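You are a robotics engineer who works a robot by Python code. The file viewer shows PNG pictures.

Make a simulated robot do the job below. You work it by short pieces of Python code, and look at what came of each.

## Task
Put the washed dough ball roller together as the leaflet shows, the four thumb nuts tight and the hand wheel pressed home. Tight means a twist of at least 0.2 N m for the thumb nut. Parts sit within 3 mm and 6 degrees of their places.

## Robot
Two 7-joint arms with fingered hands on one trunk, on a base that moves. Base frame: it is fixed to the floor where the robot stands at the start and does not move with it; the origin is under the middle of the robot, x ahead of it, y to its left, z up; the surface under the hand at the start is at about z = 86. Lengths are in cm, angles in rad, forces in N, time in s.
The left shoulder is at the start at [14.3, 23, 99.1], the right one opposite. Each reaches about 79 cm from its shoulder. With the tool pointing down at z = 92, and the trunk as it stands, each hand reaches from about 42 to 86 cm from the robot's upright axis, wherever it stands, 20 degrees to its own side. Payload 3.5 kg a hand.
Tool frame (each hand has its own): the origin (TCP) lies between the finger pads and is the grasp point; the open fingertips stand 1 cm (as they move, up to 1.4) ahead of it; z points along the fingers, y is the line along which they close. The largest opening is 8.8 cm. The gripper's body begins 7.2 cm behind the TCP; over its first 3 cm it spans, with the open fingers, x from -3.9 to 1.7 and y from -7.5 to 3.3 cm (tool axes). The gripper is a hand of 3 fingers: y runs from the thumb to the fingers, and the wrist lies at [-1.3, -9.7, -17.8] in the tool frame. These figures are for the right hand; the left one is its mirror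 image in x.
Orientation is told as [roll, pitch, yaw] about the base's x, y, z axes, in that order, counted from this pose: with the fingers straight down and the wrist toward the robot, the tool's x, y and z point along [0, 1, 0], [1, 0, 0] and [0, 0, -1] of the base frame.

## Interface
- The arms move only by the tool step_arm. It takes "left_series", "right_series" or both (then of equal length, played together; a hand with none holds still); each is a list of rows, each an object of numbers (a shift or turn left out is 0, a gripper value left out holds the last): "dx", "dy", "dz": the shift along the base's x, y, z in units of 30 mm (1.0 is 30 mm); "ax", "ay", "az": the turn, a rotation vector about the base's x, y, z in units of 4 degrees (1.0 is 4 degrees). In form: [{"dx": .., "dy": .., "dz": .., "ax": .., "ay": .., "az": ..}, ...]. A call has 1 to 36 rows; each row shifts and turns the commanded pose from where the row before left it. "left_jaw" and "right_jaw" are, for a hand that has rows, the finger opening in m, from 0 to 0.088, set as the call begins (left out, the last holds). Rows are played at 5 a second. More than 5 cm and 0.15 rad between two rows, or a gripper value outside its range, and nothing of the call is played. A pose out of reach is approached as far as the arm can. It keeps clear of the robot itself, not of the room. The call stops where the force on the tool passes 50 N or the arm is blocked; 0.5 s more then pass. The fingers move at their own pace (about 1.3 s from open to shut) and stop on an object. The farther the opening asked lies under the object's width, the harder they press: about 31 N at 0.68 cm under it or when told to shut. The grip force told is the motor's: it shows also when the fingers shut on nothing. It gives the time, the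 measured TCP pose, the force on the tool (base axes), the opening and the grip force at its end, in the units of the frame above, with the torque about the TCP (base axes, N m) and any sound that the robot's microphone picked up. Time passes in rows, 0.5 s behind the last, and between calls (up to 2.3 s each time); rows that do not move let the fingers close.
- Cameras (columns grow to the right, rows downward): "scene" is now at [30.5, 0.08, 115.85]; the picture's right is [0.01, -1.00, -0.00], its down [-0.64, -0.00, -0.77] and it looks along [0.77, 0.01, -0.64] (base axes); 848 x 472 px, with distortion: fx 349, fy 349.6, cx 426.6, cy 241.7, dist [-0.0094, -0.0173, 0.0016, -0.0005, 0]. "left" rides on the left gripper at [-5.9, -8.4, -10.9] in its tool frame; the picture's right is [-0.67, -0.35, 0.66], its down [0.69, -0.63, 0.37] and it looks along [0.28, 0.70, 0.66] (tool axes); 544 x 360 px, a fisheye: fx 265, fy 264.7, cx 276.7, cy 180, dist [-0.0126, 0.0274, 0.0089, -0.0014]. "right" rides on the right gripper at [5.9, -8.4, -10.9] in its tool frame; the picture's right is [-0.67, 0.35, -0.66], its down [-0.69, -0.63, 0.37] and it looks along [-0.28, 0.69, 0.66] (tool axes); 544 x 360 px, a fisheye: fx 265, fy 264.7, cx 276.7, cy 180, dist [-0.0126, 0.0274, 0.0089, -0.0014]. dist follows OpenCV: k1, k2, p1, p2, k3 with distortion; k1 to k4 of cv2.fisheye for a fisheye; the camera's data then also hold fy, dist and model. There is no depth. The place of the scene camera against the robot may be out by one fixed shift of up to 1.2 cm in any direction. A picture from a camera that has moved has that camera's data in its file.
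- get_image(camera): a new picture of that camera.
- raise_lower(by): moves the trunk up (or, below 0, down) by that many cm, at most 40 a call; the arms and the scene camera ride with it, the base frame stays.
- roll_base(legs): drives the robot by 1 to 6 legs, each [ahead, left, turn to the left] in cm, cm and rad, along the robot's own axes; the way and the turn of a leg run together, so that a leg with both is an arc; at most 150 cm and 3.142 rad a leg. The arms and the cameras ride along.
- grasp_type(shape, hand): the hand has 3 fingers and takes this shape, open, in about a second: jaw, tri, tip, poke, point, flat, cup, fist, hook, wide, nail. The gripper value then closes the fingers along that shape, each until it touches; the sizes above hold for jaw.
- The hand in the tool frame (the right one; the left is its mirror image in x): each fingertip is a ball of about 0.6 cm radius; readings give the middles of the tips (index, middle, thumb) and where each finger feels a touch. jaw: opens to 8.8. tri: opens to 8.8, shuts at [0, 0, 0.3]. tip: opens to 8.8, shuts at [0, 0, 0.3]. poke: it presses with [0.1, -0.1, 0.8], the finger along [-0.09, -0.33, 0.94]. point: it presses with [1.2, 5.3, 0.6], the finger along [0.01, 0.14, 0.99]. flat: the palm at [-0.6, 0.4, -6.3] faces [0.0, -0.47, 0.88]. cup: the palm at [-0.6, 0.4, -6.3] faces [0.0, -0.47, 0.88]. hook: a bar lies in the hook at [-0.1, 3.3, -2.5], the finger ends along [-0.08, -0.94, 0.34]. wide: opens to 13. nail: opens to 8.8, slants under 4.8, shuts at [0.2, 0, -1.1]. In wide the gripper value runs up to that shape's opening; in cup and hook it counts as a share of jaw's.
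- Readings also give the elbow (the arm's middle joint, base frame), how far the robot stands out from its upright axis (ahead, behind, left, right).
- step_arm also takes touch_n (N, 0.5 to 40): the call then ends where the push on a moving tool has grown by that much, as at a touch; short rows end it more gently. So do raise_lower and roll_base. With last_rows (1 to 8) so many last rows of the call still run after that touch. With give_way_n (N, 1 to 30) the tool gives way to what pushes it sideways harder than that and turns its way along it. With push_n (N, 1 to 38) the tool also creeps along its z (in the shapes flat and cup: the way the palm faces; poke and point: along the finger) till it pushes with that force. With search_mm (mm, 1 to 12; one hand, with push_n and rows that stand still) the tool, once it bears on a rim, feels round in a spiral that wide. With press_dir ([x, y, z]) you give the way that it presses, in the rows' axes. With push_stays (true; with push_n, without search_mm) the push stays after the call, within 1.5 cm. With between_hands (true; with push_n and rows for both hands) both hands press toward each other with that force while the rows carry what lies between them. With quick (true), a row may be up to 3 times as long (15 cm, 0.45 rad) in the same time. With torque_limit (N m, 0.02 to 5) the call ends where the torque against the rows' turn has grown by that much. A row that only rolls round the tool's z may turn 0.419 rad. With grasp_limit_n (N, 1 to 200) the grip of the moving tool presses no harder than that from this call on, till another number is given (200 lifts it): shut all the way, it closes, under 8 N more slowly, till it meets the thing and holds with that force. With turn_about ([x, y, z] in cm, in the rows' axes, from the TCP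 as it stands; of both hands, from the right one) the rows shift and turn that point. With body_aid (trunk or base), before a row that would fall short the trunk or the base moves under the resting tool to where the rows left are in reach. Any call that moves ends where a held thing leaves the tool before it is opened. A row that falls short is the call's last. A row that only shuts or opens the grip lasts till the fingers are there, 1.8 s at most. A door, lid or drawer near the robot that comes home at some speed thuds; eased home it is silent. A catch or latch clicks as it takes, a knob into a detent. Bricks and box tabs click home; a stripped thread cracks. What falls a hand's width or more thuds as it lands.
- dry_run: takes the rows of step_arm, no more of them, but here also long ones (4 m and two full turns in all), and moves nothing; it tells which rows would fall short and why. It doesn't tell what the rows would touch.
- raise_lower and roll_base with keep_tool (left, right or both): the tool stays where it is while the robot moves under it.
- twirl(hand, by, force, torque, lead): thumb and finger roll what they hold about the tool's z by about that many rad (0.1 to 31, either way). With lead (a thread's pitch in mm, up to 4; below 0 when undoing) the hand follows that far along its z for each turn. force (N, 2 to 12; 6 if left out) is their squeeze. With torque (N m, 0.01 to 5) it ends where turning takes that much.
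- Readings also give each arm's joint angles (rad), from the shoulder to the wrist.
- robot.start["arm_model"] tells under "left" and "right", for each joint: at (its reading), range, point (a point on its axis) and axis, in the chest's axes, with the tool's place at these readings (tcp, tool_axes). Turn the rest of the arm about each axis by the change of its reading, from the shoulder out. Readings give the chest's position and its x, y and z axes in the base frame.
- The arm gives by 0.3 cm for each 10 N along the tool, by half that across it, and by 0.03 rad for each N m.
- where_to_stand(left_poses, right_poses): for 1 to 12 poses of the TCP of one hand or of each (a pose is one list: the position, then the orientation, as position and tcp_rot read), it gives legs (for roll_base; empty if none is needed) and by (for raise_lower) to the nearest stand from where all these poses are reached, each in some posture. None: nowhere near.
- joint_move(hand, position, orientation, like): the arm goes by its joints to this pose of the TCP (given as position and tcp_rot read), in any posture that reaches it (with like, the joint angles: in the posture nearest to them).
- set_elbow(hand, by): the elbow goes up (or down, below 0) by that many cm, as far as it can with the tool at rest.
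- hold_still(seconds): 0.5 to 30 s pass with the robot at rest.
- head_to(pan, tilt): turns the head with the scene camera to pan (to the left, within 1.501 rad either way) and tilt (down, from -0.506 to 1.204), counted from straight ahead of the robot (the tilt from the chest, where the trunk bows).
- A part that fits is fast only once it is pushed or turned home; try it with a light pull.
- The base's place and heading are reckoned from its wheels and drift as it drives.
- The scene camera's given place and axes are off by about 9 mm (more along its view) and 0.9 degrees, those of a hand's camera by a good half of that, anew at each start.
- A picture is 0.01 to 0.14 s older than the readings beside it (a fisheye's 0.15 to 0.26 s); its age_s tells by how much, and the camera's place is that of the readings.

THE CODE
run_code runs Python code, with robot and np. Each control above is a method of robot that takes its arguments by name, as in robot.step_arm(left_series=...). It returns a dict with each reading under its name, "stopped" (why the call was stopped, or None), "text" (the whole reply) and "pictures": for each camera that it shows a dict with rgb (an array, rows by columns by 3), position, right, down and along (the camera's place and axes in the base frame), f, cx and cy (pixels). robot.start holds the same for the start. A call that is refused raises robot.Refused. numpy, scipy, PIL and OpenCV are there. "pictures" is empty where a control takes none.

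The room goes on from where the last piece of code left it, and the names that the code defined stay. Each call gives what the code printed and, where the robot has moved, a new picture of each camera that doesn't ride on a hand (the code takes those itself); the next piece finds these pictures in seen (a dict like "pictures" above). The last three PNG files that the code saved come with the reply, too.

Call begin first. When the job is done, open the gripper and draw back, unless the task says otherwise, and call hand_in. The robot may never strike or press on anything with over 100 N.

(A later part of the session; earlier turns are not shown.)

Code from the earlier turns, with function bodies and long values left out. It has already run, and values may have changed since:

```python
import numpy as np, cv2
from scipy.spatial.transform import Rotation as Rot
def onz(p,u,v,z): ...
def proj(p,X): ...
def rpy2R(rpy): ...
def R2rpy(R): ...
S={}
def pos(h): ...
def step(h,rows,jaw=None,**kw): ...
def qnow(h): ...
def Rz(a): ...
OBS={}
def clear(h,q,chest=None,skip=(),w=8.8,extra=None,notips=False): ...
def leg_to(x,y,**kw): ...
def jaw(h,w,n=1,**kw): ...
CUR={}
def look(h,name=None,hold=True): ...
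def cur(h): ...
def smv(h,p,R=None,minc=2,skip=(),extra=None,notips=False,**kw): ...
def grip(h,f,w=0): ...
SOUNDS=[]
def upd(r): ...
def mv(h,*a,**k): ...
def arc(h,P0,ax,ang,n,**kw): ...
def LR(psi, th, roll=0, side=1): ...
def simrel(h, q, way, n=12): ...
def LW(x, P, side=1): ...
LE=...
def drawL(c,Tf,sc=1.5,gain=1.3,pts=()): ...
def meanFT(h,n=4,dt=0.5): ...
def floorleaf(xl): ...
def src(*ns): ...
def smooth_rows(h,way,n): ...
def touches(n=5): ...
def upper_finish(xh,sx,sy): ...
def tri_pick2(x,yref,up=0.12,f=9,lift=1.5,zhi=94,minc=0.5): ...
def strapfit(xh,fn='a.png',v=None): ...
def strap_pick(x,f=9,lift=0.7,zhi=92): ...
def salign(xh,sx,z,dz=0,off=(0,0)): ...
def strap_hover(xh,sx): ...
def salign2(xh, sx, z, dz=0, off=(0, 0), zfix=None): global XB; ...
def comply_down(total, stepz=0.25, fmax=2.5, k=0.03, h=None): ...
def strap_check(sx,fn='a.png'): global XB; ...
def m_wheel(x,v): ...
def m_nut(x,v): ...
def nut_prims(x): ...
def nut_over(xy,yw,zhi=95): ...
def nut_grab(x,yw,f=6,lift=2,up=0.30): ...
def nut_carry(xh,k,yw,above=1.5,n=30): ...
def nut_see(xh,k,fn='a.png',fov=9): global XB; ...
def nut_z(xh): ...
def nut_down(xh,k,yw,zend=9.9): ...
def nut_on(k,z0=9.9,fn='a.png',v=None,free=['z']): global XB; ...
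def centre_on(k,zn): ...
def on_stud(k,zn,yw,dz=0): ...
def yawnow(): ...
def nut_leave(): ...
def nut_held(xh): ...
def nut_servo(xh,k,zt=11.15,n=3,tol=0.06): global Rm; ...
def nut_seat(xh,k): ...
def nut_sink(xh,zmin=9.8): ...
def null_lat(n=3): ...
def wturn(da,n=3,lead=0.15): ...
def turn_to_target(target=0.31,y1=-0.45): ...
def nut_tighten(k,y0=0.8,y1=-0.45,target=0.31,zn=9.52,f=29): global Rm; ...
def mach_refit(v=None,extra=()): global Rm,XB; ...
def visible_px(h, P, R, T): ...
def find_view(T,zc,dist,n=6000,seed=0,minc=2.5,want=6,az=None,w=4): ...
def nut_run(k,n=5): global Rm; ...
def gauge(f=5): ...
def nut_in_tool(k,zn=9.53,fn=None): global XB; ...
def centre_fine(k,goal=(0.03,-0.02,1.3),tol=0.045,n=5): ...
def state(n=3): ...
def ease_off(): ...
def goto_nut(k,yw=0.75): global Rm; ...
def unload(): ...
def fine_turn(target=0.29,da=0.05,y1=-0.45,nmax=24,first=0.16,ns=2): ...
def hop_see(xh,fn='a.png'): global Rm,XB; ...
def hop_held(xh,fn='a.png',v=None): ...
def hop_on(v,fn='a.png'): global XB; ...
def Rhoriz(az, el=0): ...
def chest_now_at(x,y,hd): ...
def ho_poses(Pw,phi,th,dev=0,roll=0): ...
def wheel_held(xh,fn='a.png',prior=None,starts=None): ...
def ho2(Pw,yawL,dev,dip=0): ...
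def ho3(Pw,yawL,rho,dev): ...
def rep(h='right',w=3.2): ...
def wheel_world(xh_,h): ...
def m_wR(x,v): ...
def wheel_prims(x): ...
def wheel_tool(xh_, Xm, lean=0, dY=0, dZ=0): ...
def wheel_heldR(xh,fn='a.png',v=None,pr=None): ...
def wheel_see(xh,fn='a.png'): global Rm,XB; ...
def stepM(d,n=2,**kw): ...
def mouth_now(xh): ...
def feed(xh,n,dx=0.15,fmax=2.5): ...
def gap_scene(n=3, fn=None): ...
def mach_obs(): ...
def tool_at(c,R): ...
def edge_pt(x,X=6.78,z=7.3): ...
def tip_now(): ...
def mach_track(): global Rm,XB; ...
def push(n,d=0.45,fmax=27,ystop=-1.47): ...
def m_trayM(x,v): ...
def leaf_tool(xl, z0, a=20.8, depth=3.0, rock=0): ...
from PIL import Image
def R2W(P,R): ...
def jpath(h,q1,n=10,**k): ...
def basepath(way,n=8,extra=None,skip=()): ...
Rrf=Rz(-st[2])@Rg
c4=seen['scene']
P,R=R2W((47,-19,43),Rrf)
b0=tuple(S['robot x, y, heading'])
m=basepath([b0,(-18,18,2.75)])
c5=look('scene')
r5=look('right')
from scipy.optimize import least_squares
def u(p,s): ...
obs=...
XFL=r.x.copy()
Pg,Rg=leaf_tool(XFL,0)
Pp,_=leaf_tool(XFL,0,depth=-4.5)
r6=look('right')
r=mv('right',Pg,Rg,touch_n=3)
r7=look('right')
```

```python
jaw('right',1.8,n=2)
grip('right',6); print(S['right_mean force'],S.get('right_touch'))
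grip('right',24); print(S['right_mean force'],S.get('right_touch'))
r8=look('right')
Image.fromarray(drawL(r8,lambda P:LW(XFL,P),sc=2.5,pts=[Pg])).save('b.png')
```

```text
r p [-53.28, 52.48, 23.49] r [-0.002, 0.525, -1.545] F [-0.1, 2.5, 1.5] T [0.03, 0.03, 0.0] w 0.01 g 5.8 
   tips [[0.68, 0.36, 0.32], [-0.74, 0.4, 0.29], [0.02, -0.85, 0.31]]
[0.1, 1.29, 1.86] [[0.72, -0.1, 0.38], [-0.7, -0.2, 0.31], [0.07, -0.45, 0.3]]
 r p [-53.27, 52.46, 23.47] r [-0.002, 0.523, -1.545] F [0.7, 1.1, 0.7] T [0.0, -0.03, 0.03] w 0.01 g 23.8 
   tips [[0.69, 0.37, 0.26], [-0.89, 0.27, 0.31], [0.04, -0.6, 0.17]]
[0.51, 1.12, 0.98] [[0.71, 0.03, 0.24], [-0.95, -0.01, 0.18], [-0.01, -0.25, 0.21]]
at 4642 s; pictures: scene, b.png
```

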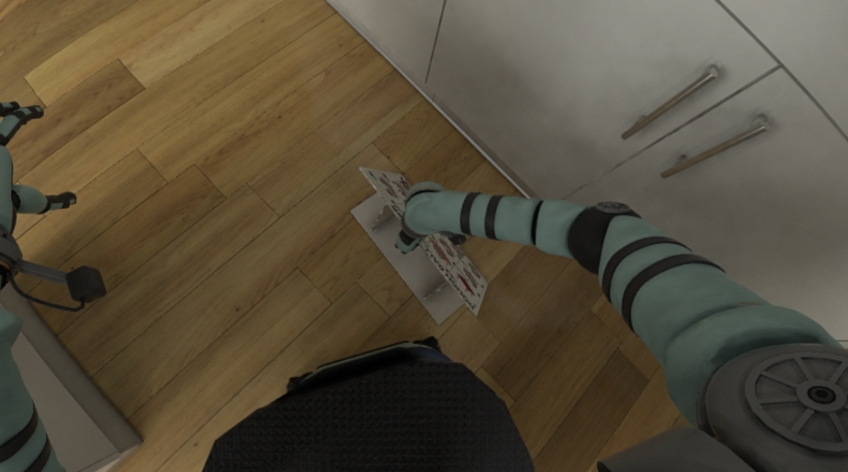

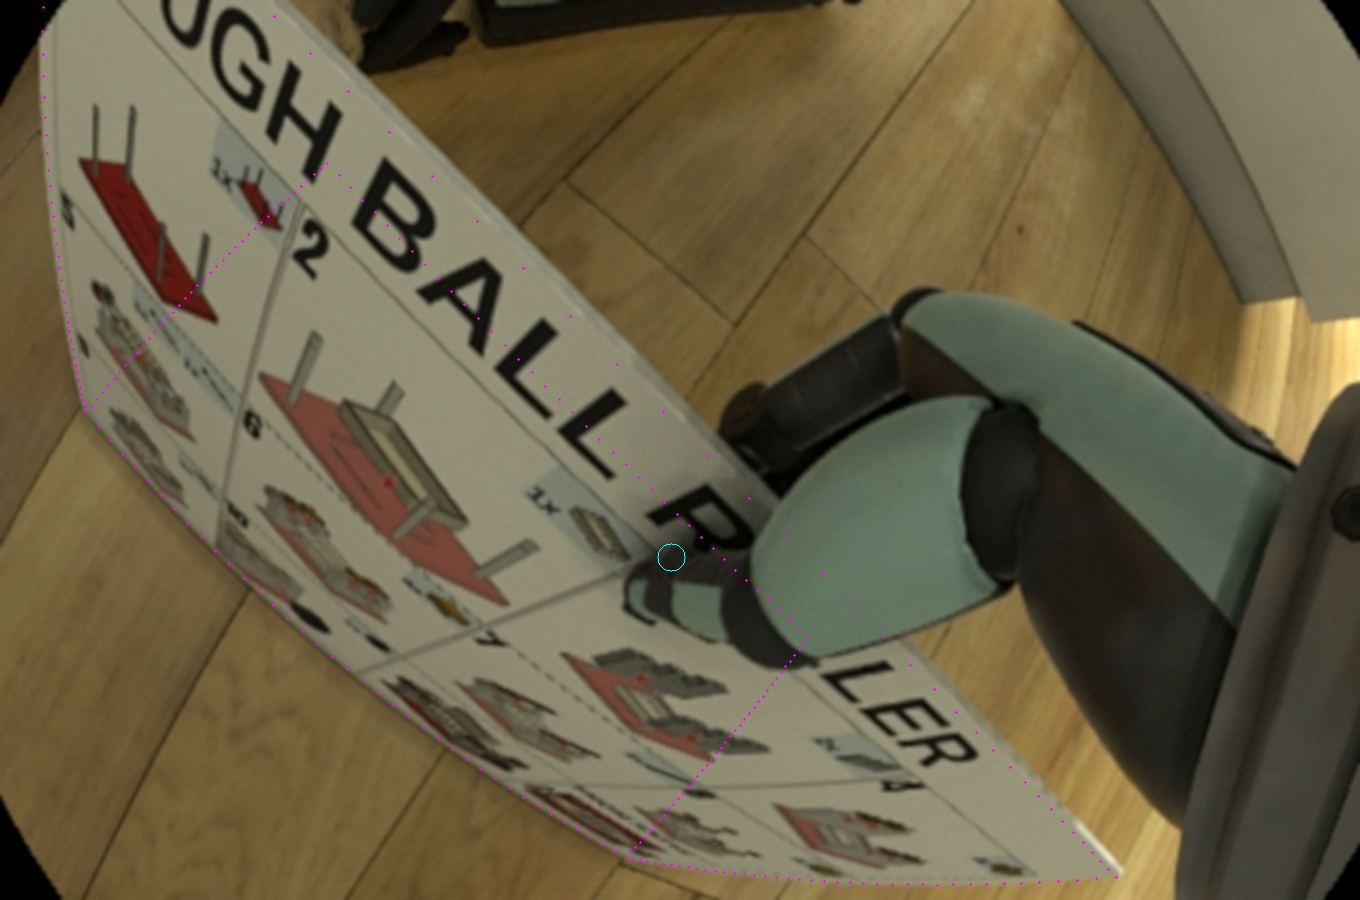

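```python
M=LR(XFL[2],0); A=M[:,0]; P0=LW(XFL,(20.8,0,0))
Pe,Re=leaf_tool(XFL,0,rock=0.29)
for sg in (1,-1):
    rows,pp,RR_=arc('right',P0,A*sg,0.29,14)
    if np.linalg.norm(pp-Pe)<1: break
print(sg,pp,Pe)
r=step('right',rows); print(r['stopped']); CUR['right']=(pp,RR_)
print(meanFT('right',2),S.get('right_touch'))
if not r['stopped']:
    mv('right',d=(0,0,4),sp=0.5); print(meanFT('right',2),S.get('right_touch')); rep('right')
r9=look('right'); c9=look('scene')
Image.fromarray(cv2.resize(r9['rgb'],None,fx=2.5,fy=2.5,interpolation=cv2.INTER_CUBIC)).save('b.png')
```

```text
-1 [-53.61  59.75  26.42] [-53.51  59.69  26.42]
None
(array([ 0.07, -0.21, -2.54]), array([-0.01,  0.  ,  0.01])) [[0.54, 0.06, 0.19], [-0.81, 0.02, 0.25], [-0.05, -0.29, 0.24]]
 r p [-53.43, 59.78, 30.26] r [-0.006, 0.234, -1.544] F [-0.6, -0.3, -2.1] T [-0.03, 0.04, 0.04] w 0.01 g 24.4 
(array([ 0.  ,  0.07, -2.86]), array([-0.03,  0.  ,  0.04])) [[0.7, 0.02, 0.29], [-0.84, 0.07, 0.34], [0.02, -0.22, 0.15]]
[-53.41  59.77  30.22] [ 0.95  0.9  -1.01  1.32  1.76 -1.09 -1.3 ] [-31.42, 69.44, 66.97] (6.5, 'fsheet', 'tip')
at 4650 s; pictures: scene, b.png
```

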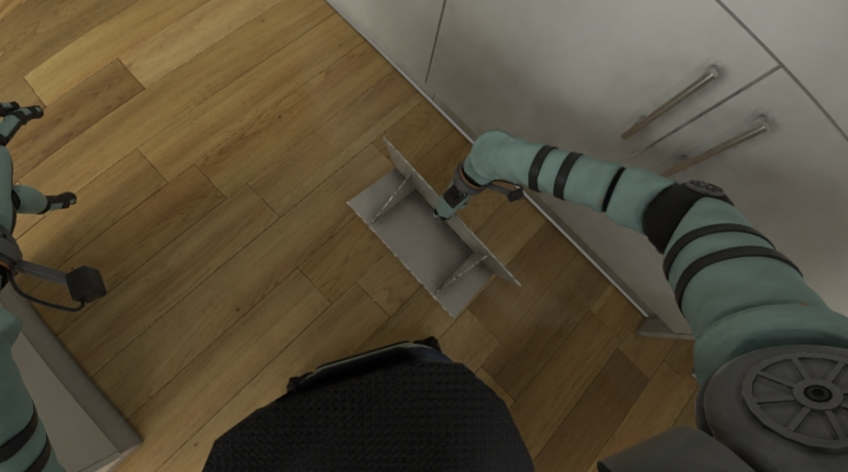

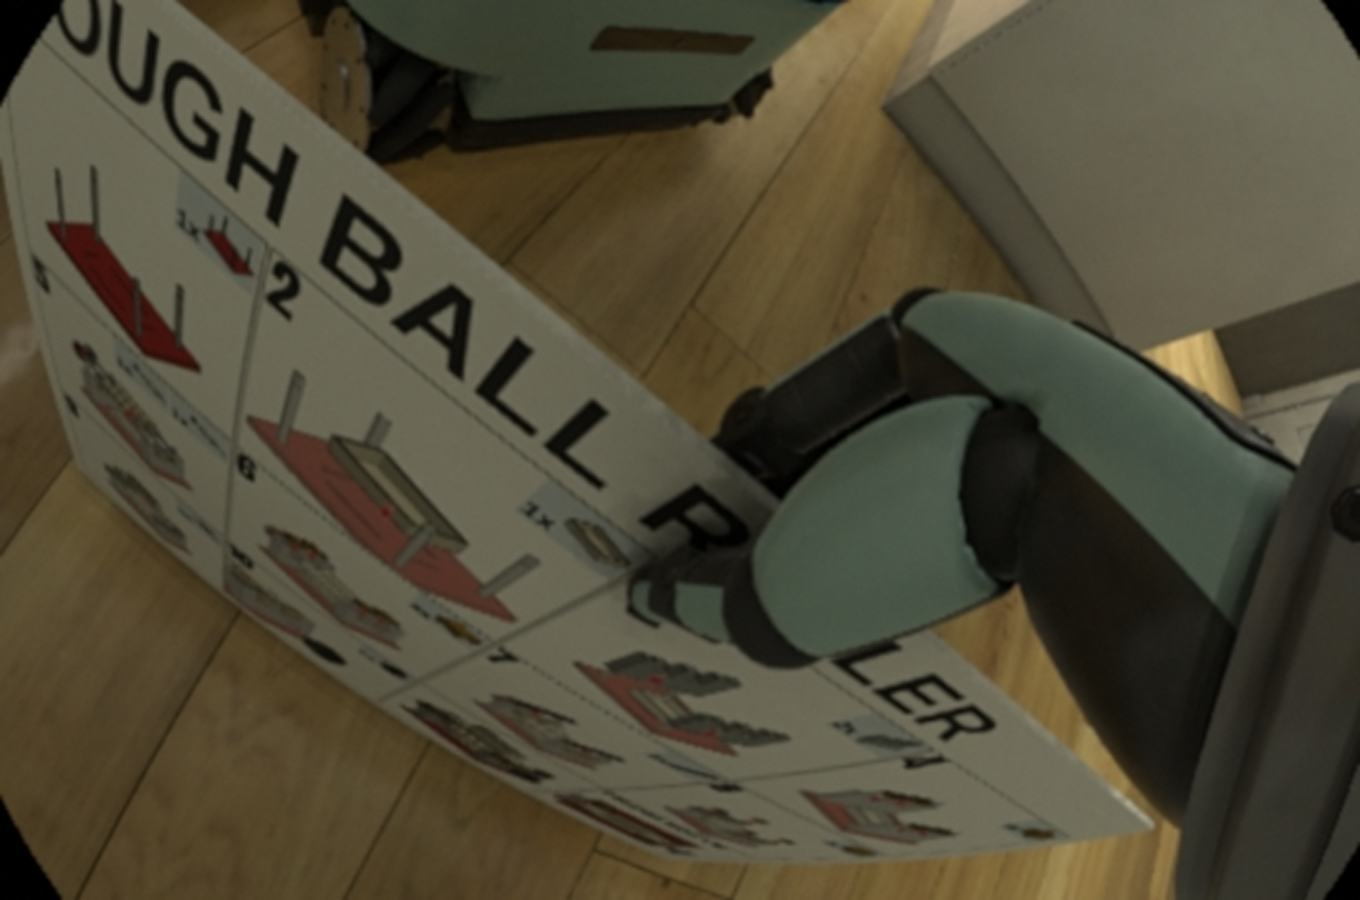

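```python
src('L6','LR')
def heldfit(obs,x0=None):
    p,R=pos('right'),rpy2R(S['right_tcp_rot'])
    # nominal: leaf points -> tool coords
    Pn,Rn=leaf_tool((0,0,0),0)
    def T(x,P):
        Q=(LW((0,0,0),P)-Pn)@Rn
        return p+(Rot.from_rotvec(x[3:]).apply(Q)+x[:3])@R.T
    r=least_squares(lambda x:np.concatenate([w*(proj(c,T(x,P))[0]-uv) for c,P,uv,w in obs]+[x[:3]*[1.5,5,1.5]]),np.zeros(6) if x0 is None else x0)
    print('held',r.x.round(3),'res',r.fun.round(1)); return r.x
def heldT(x,P,p=None,R=None):
    if p is None: p,R=pos('right'),rpy2R(S['right_tcp_rot'])
    Pn,Rn=leaf_tool((0,0,0),0); Q=(LW((0,0,0),P)-Pn)@Rn
    return p+(Rot.from_rotvec(x[3:]).apply(Q)+x[:3])@R.T
obs=[(r9,(0,15,26.3),u((1150,822),2.5),1),(r9,(42,0,0),u((78,466),2.5),1),(r9,(0,0,0),u((668,855),2.5),.3),
     (c9,(0,15,26.3),(385,136),.4),(c9,(42,15,26.3),(521,286),.4),(c9,(0,19.3,0),(346,201),.4),(c9,(42,19.3,0),(454,317),.4)]
XT=heldfit(obs)
CORN=np.array([(0,0,0),(42,0,0),(0,19.3,0),(42,19.3,0),(0,15,26.3),(42,15,26.3)],float)
print(heldT(XT,CORN))
pts=np.concatenate([np.linspace(a,b,9) for a,b in LE])
EXL=np.c_[heldT(XT,pts,np.zeros(3),np.eye(3)),np.full(len(pts),0.5)]
for k in ('fsheet','ffoot','fg0','fh0','fg1','fh1'): OBS.pop(k,None)
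print(clear('right',qnow('right'),extra=EXL))
bx,by,bh=S['robot x, y, heading']; p,R=cur('right'); Pr=Rz(-bh)@(p-[bx,by,0]); Rr0=Rz(-bh)@R; print(Pr,R2rpy(Rr0))
def Ry_(yaw): return rpy2R((0,0.233,yaw))
y0=R2rpy(Rr0)[2]
q=simrel('right',qnow('right'),[(Pr,Rr0,0),((52,-18,42),Ry_(y0),0),((54,-18,50),Ry_(1.0),0),((54,-18,75),Ry_(1.0),25),((54,-18,90),Ry_(0.3),25),((52,-18,108),Ry_(0.3),43),((50,-18,128),Ry_(0.0),43),((48,-18,113),Ry_(0.0),43)])
Image.fromarray(drawL(r9,lambda P:heldT(XT,P),sc=2.5)).save('b.png')
```

```text
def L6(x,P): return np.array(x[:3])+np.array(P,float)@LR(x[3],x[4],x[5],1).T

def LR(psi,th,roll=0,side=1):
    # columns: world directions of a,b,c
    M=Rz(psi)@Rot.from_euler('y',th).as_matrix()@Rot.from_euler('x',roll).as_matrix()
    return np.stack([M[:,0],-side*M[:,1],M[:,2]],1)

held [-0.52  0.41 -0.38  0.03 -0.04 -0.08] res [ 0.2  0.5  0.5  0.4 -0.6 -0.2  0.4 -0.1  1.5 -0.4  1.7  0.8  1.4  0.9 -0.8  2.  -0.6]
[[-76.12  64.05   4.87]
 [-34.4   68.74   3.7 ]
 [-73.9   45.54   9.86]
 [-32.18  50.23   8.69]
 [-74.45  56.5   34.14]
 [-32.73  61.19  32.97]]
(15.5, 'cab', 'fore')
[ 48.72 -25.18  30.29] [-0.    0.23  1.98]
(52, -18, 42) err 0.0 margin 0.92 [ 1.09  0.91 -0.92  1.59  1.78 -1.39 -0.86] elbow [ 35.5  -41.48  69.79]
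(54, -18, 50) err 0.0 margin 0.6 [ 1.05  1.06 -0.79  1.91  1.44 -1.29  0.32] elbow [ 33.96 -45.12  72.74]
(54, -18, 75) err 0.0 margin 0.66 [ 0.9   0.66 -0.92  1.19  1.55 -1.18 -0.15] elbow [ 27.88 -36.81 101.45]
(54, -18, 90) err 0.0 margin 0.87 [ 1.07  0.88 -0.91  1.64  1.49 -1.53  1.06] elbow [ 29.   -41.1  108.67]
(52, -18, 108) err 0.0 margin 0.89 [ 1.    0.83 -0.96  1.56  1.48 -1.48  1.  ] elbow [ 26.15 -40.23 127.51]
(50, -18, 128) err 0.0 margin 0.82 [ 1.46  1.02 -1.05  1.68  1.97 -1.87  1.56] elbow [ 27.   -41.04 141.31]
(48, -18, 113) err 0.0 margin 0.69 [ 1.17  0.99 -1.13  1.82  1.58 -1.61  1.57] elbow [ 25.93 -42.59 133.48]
at 4650 s; pictures: b.png
```

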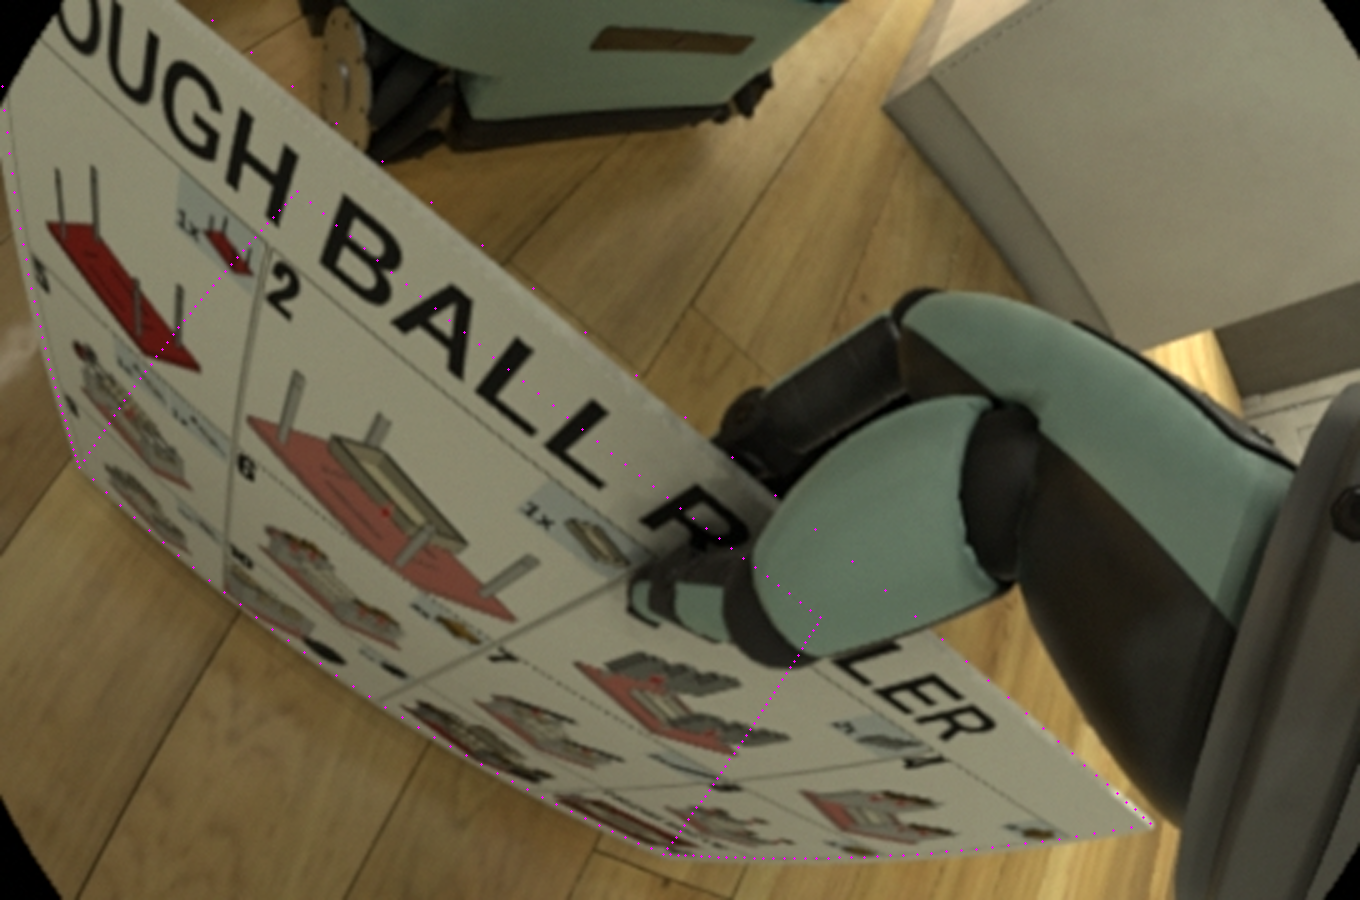

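```python
q=simrel('right',qnow('right'),[(Pr,Rr0,0),((52,-19,36),Ry_(y0),0),((53,-18,37),Ry_(1.0),0),((53,-18,38),Ry_(0.1),0),((53,-18,63),Ry_(0.1),25),((53,-18,83),Ry_(0.1),45),((50,-18,128),Ry_(0.1),45)])
P,R=R2W((52,-19,36),Ry_(y0))
rows,P,R=smooth_rows('right',[(P,R)],14); r=step('right',rows); CUR['right']=(P,R); print(r['stopped']); rep('right')
b0=tuple(S['robot x, y, heading'])
m=basepath([b0,(-8,14,2.756)],extra=EXL)
if m>7 and not r['stopped']:
    leg_to(-8,14); CUR.clear()
    print(meanFT('right',1),S.get('right_touch'))
    P,R=R2W((53,-18,37),Ry_(1.0))
    rows,P,R=smooth_rows('right',[(P,R)],24); r=step('right',rows); CUR['right']=(P,R); print(r['stopped']); rep('right'); print(clear('right',qnow('right'),extra=EXL))
    print(meanFT('right',1),S.get('right_touch'))
```

```text
(52, -19, 36) err 0.0 margin 1.1 [ 1.03  0.8  -0.91  1.39  1.72 -1.32 -1.04] elbow [ 34.41 -39.48  66.92]
(53, -18, 37) err 0.0 margin 0.92 [ 0.88  0.82 -0.79  1.59  1.2  -1.07  0.04] elbow [ 30.71 -41.17  65.56]
(53, -18, 38) err 0.0 margin 0.78 [ 0.73  0.68 -0.62  1.74  0.74 -1.41  1.16] elbow [ 26.86 -38.92  61.99]
(53, -18, 63) err 0.0 margin 0.82 [ 0.74  0.42 -0.88  0.95  0.83 -0.96  0.84] elbow [ 24.89 -31.48  95.29]
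(53, -18, 83) err 0.0 margin 0.51 [ 0.76  0.32 -0.9   0.69  0.93 -0.87  0.68] elbow [ 24.09 -28.25 116.34]
(50, -18, 128) err 0.0 margin 0.82 [ 1.33  0.96 -0.86  1.68  1.94 -1.99  1.48] elbow [ 27.49 -40.76 138.33]
None
[-58.84  55.37  36.01] [ 1.1   0.88 -1.04  1.44  1.75 -1.21 -1.03] [-35.7, 69.12, 68.58] (15.2, 'cab', 'fore')
(-8, 14, 2.756) {'left': (10.7, 'pen', 'fore'), 'right': (15.2, 'cab', 'fore')}
(array([-0.15,  0.39,  0.21]), array([ 0.02, -0.01, -0.03])) None
None
[-50.22  50.9   36.87] [ 0.96  0.91 -0.94  1.64  1.19 -0.98  0.12] [-22.01, 65.44, 67.75] (20.2, 'cab', 'fore')
(15.2, 'cab', 'held')
(array([-0.14, -0.12, -0.26]), array([-0.01, -0.01, -0.03])) None
at 4661 s; pictures: scene
```

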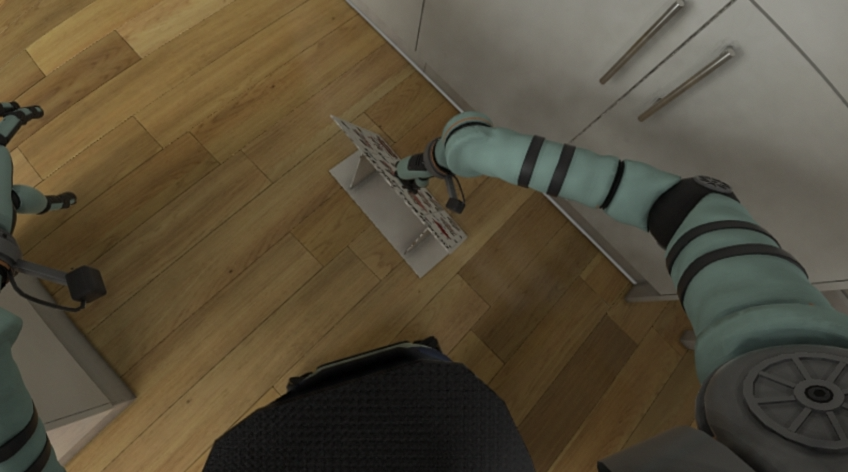

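```python
print(SOUNDS[-4:]); print(S['text'])
ra=look('right'); ca=look('scene')
Image.fromarray(cv2.resize(ra['rgb'],None,fx=2.5,fy=2.5,interpolation=cv2.INTER_CUBIC)).save('b.png')
Image.fromarray(drawL(ca,lambda P:LW(XFL,P),sc=2)).save('a.png')
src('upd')
```

```text
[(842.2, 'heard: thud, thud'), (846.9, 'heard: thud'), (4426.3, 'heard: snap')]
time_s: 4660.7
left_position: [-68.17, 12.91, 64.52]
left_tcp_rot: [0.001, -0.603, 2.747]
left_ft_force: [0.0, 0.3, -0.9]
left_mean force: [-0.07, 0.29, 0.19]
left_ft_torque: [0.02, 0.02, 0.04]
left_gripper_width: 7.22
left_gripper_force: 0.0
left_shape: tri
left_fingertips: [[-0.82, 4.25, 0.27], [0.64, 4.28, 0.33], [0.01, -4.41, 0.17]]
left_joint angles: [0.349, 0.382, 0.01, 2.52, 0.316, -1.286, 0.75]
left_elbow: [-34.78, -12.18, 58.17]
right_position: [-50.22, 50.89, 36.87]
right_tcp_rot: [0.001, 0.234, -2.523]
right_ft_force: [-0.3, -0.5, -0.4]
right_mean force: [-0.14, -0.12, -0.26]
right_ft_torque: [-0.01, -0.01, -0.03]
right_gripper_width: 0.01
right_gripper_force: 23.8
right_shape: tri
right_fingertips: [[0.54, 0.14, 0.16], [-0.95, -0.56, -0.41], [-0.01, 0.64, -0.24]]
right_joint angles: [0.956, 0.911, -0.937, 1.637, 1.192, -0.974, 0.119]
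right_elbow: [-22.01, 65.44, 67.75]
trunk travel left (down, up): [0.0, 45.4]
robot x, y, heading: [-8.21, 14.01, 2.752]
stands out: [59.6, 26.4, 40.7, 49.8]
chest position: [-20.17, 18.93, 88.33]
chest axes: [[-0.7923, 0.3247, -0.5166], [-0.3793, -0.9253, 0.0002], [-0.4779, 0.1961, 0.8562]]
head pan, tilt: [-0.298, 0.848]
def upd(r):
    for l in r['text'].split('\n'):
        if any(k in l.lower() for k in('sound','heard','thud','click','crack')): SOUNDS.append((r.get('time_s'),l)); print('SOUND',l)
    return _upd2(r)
at 4662 s; pictures: scene, b.png, a.png
```

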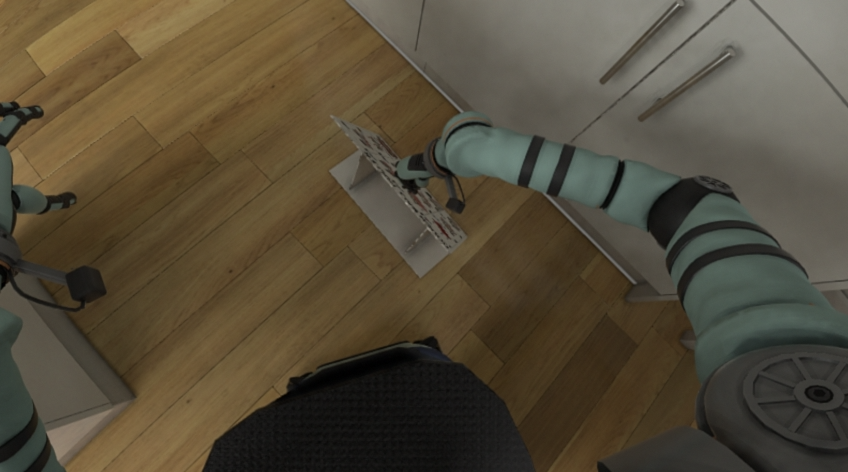

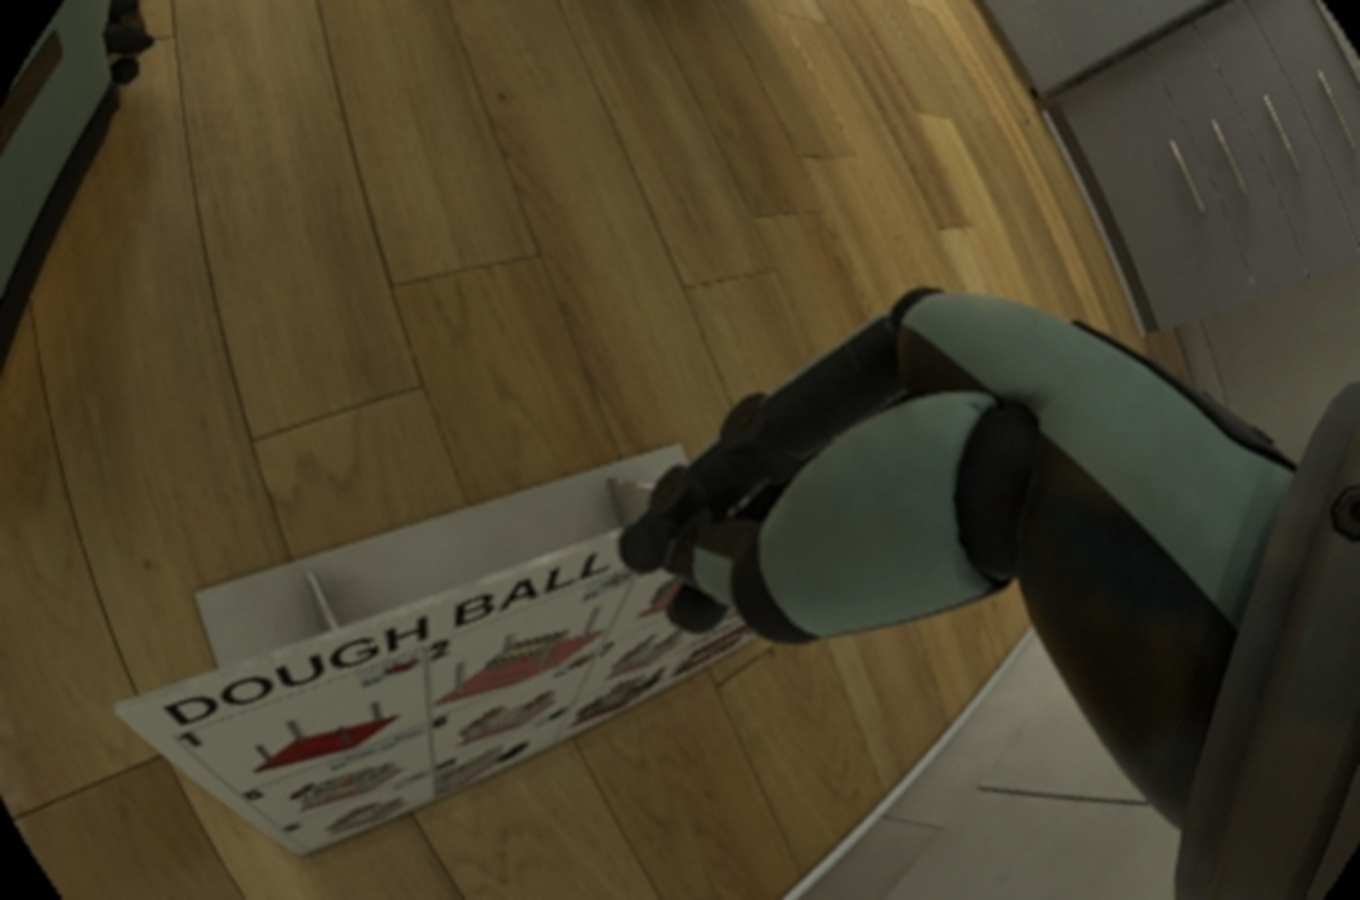

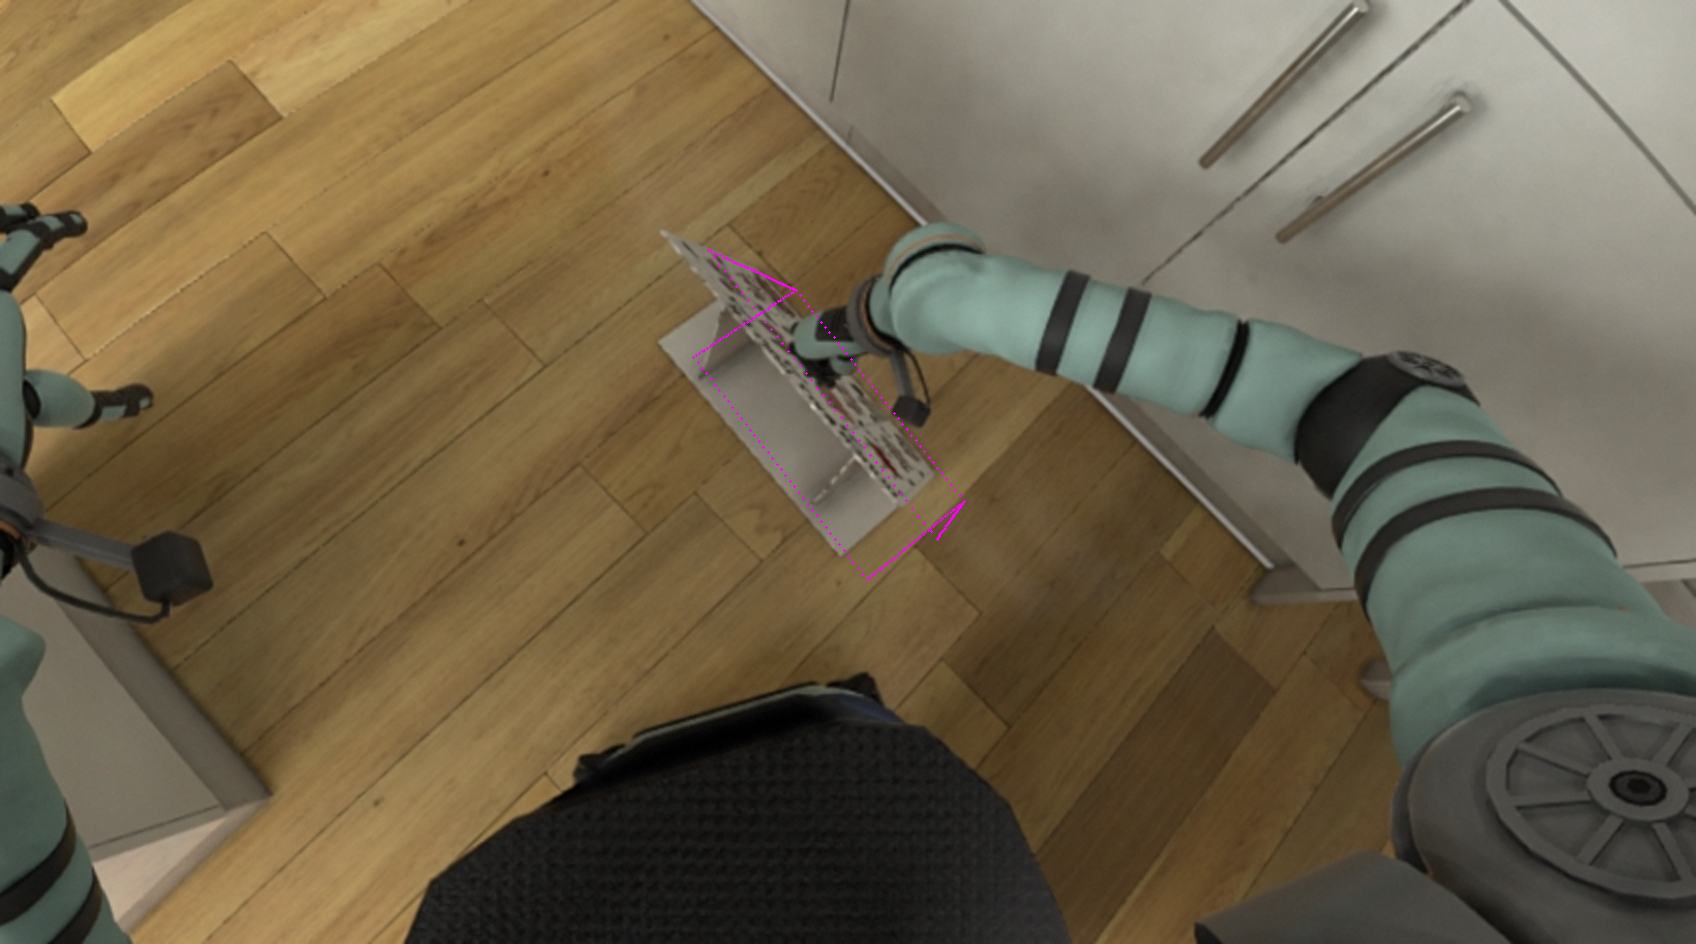

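```python
import linecache,re
keys=sorted([k for k in linecache.cache if re.fullmatch(r'code\d+',k)],key=lambda k:int(k[4:]))
print(len(keys),keys[:3],keys[-3:])
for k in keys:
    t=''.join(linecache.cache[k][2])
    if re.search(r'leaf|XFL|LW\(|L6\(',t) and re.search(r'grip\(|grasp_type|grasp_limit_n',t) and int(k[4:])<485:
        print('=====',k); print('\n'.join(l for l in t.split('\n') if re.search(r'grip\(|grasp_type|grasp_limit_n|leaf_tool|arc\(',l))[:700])
```

```text
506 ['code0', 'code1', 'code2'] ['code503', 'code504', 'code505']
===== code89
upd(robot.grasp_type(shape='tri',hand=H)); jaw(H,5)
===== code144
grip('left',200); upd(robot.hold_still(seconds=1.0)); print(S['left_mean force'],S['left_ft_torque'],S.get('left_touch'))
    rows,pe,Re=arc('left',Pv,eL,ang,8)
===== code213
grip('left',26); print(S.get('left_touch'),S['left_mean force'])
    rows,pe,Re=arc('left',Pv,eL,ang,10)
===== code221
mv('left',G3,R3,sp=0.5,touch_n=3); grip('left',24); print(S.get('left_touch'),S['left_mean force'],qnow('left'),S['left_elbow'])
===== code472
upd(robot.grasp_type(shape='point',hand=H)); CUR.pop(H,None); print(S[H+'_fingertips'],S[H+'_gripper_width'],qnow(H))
at 4662 s; pictures: none, as the robot has not moved
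```

```python
obs=[(ra,(42,15,26.3),u((116,706),2.5),1),(ra,(42,0,0),u((298,853),2.5),1),(ra,(42,19.3,0.15),u((195,592),2.5),1),(ra,(0,19.3,0.15),u((682,444),2.5),1),
     (ca,(0,15,26.3),u((660,230),2),.3),(ca,(0,19.3,0),u((658,342),2),.3),(ca,(42,19.3,0),u((841,555),2),.3),(ca,(42,0,0),u((934,476),2),.3)]
r=least_squares(lambda x:np.concatenate([w*(proj(c,LW(x,P))[0]-uv) for c,P,uv,w in obs]),XFL); print(r.x,r.fun.round(1))
XFL=r.x.copy(); floorleaf(XFL)
step('right',[{}]*3,jaw=5.0,grasp_limit_n=200)
upd(robot.grasp_type(shape='jaw',hand='right')); jaw('right',5.0,n=3); CUR.clear(); print(S['right_fingertips'],S['right_shape'])
Pg,Rg=leaf_tool(XFL,0); print(Pg,R2rpy(Rg))
P,R=R2W((47,-19,37),Rz(-S['robot x, y, heading'][2])@Rg)
smv('right',P,R,minc=4); rep('right')
b0=tuple(S['robot x, y, heading'])
tgt=(Pg[0]+35.4,Pg[1]-34.4); print(tgt)
m=basepath([b0,(*tgt,2.752)])
if m>6:
    leg_to(*tgt); CUR.clear()
    Pp,_=leaf_tool(XFL,0,depth=-4.5)
    smv('right',Pp,Rg,minc=2); rep('right'); rep('left')
    r6=look('right'); c6=look('scene')
    Image.fromarray(drawL(r6,lambda P:LW(XFL,P),sc=2.5,pts=[Pg])).save('b.png')
```

```text
[-79.11  63.53   0.06] [ 0.2  0.1  0.4 -0.2 -0.1 -0.6 -0.1 -0.4  1.8  0.3  1.2  0.3  1.1  0.7  1.3  0.2]
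[[0.51, 2.97, 0.29], [-0.8, 3.07, 0.33], [-0.05, -3.12, 0.26]] jaw
[-57.48  51.11  23.46] [ 0.    0.52 -1.51]
 r p [-44.49, 49.34, 37.03] r [-0.005, 0.523, -1.521] F [0.1, 0.3, 0.1] T [-0.01, 0.01, 0.01] w 5.03 g 0.1 
[-44.49  49.34  37.03] [ 1.12  0.92 -1.22  1.77  1.34 -1.33 -0.49] [-25.75, 65.82, 69.34] (9.6, 'fsheet', 'tip')
(np.float64(-22.08499074447549), np.float64(16.70900551014953))
(np.float64(-22.08499074447549), np.float64(16.70900551014953), 2.752) {'left': (8.5, 'pen', 'fore'), 'right': (8.6, 'fsheet', 'tip')}
 r p [-57.05, 47.33, 30.02] r [-0.001, 0.524, -1.508] F [0.0, 0.2, 0.3] T [-0.05, -0.01, -0.01] w 5.03 g 0.1 
[-57.05  47.33  30.02] [ 1.04  0.71 -1.27  1.57  1.15 -1.23 -0.5 ] [-39.89, 63.78, 64.52] (4.2, 'fsheet', 'tip')
[-82.15  15.48  64.61] [ 0.35  0.38  0.01  2.52  0.32 -1.29  0.75] [-49.21, -9.15, 57.98] (8.5, 'pen', 'fore')
at 4674 s; pictures: scene, b.png
```

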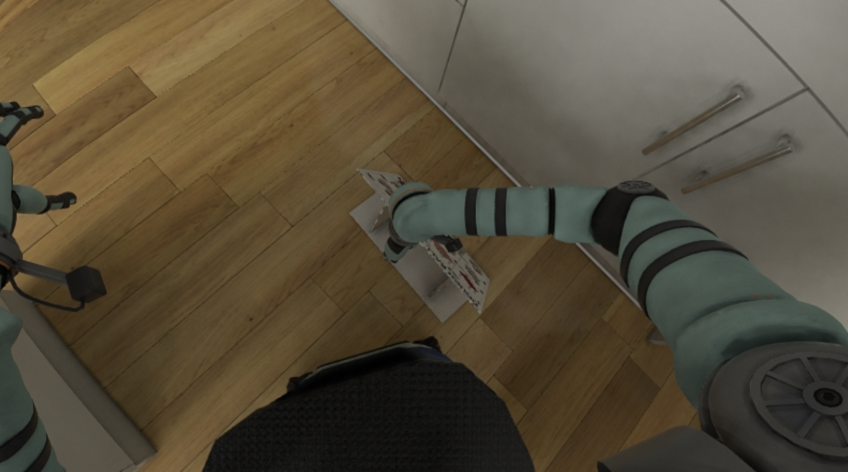

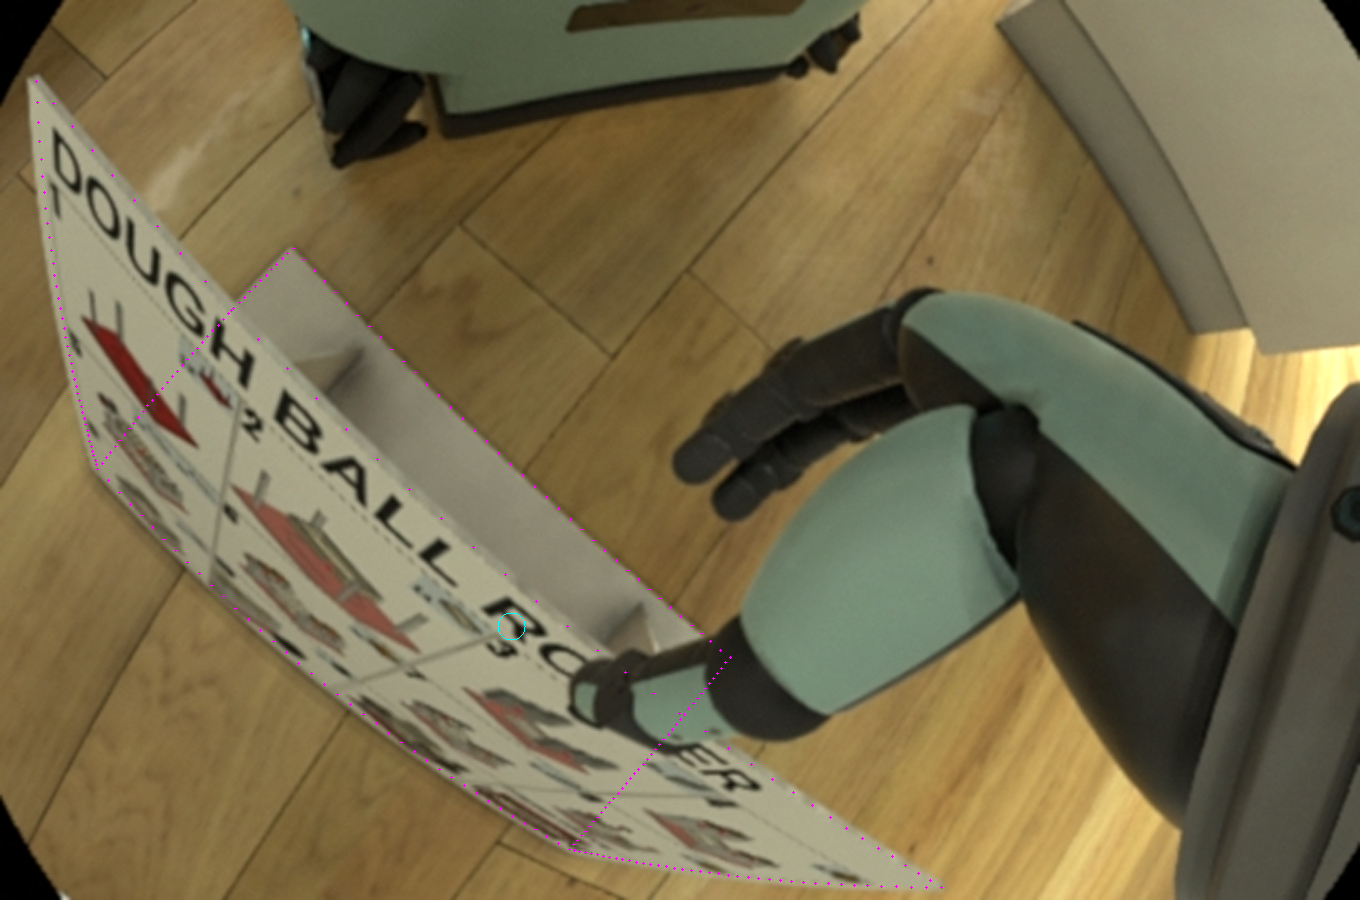

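```python
AG,DG=21.2,3.3
Pg,Rg=leaf_tool(XFL,0,a=AG,depth=DG)
r=mv('right',Pg,Rg,touch_n=3)
assert not r['stopped']
jaw('right',1.8,n=2)
grip('right',6); print(S['right_mean force'],S.get('right_touch'))
grip('right',16); print(S['right_mean force'],S.get('right_touch'))
M=LR(XFL[2],0); A=M[:,0]; P0=LW(XFL,(AG,0,0))
rows,pp,RR_=arc('right',P0,-A,0.29,14)
r=step('right',rows); print(r['stopped']); CUR['right']=(pp,RR_)
def watch(n,dt=1.0):
    for i in range(n):
        upd(robot.hold_still(seconds=dt)); print(S['time_s'],S['right_mean force'],S['right_gripper_width'],S['right_gripper_force'],S['right_fingertips'],S.get('right_touch'))
watch(2)
mv('right',d=(0,0,1.3),sp=0.3); watch(10,1.5)
r9=look('right'); c9=look('scene')
Image.fromarray(cv2.resize(r9['rgb'],None,fx=2.5,fy=2.5,interpolation=cv2.INTER_CUBIC)).save('b.png')
```

```text
r p [-57.09, 51.64, 23.15] r [-0.004, 0.522, -1.51] F [-0.5, -0.5, -0.3] T [-0.02, -0.03, 0.04] w 5.03 g 0.0 
 r p [-57.09, 51.65, 23.19] r [-0.005, 0.523, -1.508] F [0.2, 1.5, 1.4] T [0.01, 0.01, 0.03] w 0.01 g 6.1 
   tips [[0.48, 0.53, 0.31], [-0.88, 0.53, 0.48], [-0.08, -0.69, 0.3]]
[-0.3, 1.02, 1.33] [[0.52, 0.0, 0.23], [-0.89, 0.11, 0.42], [0.0, -0.31, 0.33]]
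 r p [-57.08, 51.64, 23.18] r [0.0, 0.522, -1.505] F [0.8, -0.2, 1.1] T [0.04, -0.02, 0.05] w 0.01 g 15.8 
   tips [[0.28, 0.47, 0.14], [-1.11, 0.37, 0.43], [-0.05, -0.58, 0.26]]
[1.04, -0.25, -0.09] [[0.38, 0.11, 0.24], [-1.1, 0.11, 0.28], [-0.14, -0.22, 0.26]]
None
4686.5 [0.02, -0.15, -2.87] 0.01 15.7 [[0.45, 0.48, 0.33], [-0.76, 0.5, 0.44], [0.1, -0.61, 0.27]] [[0.58, 0.29, 0.27], [-0.73, 0.02, 0.37], [0.09, -0.24, 0.27]]
4687.5 [0.01, 0.12, -2.85] 0.01 16.4 [[0.45, 0.48, 0.33], [-0.76, 0.5, 0.44], [0.1, -0.61, 0.27]] [[0.63, 0.19, 0.25], [-0.7, 0.02, 0.46], [0.08, -0.21, 0.34]]
 r p [-57.39, 58.62, 27.33] r [-0.002, 0.238, -1.508] F [0.0, 0.3, -2.4] T [-0.05, -0.01, -0.01] w 0.01 g 16.0 
4690.2 [-0.03, 0.12, -2.68] 0.01 15.7 [[0.45, 0.48, 0.33], [-0.76, 0.5, 0.44], [0.1, -0.61, 0.27]] [[0.61, 0.24, 0.35], [-0.77, -0.04, 0.49], [0.08, -0.22, 0.31]]
4691.7 [-0.03, -0.04, -2.84] 0.01 16.0 [[0.63, 0.67, 0.33], [-0.76, 0.5, 0.44], [0.2, -0.5, 0.23]] [[0.59, 0.17, 0.3], [-0.68, 0.05, 0.46], [0.09, -0.22, 0.28]]
4693.2 [-0.06, 0.13, -3.08] 0.01 16.0 [[0.63, 0.67, 0.33], [-0.76, 0.5, 0.44], [0.2, -0.5, 0.23]] [[0.56, 0.23, 0.3], [-0.67, -0.04, 0.43], [0.1, -0.18, 0.37]]
4694.7 [-0.07, 0.16, -2.7] 0.01 16.0 [[0.63, 0.67, 0.33], [-0.76, 0.5, 0.44], [0.2, -0.5, 0.23]] [[0.53, 0.11, 0.35], [-0.67, -0.06, 0.4], [0.14, -0.23, 0.3]]
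4696.2 [-0.12, -0.26, -2.74] 0.01 15.8 [[0.63, 0.67, 0.33], [-0.91, 0.33, 0.42], [0.2, -0.5, 0.23]] [[0.7, 0.34, 0.39], [-0.81, -0.08, 0.4], [0.15, -0.21, 0.28]]
4697.7 [0.07, -0.05, -2.73] 0.01 15.8 [[0.17, 0.55, 0.26], [-0.96, 0.32, 0.47], [0.0, -0.5, 0.27]] [[0.28, 0.2, 0.26], [-1.06, -0.05, 0.38], [-0.09, -0.27, 0.39]]
4699.2 [0.03, 0.01, -2.57] 0.01 15.9 [[0.17, 0.55, 0.26], [-0.97, 0.42, 0.35], [-0.1, -0.49, 0.2]] [[0.21, 0.16, 0.3], [-0.95, 0.07, 0.46], [-0.14, -0.23, 0.26]]
4700.7 [-0.11, 0.24, -2.71] 0.01 16.2 [[0.17, 0.55, 0.26], [-1.18, 0.34, 0.35], [-0.22, -0.45, 0.14]] [[0.15, 0.17, 0.3], [-1.12, 0.03, 0.38], [-0.2, -0.18, 0.31]]
4702.2 [0.03, 0.01, -2.56] 0.01 16.3 [[0.17, 0.55, 0.26], [-1.18, 0.34, 0.35], [-0.28, -0.43, 0.26]] [[0.23, 0.17, 0.2], [-1.01, 0.0, 0.46], [-0.27, -0.16, 0.36]]
4703.7 [0.09, -0.02, -2.62] 0.01 15.5 [[0.17, 0.55, 0.26], [-1.18, 0.34, 0.35], [-0.28, -0.43, 0.26]] [[0.06, 0.21, 0.23], [-1.13, 0.18, 0.39], [-0.33, -0.2, 0.26]]
at 4705 s; pictures: scene, b.png
```

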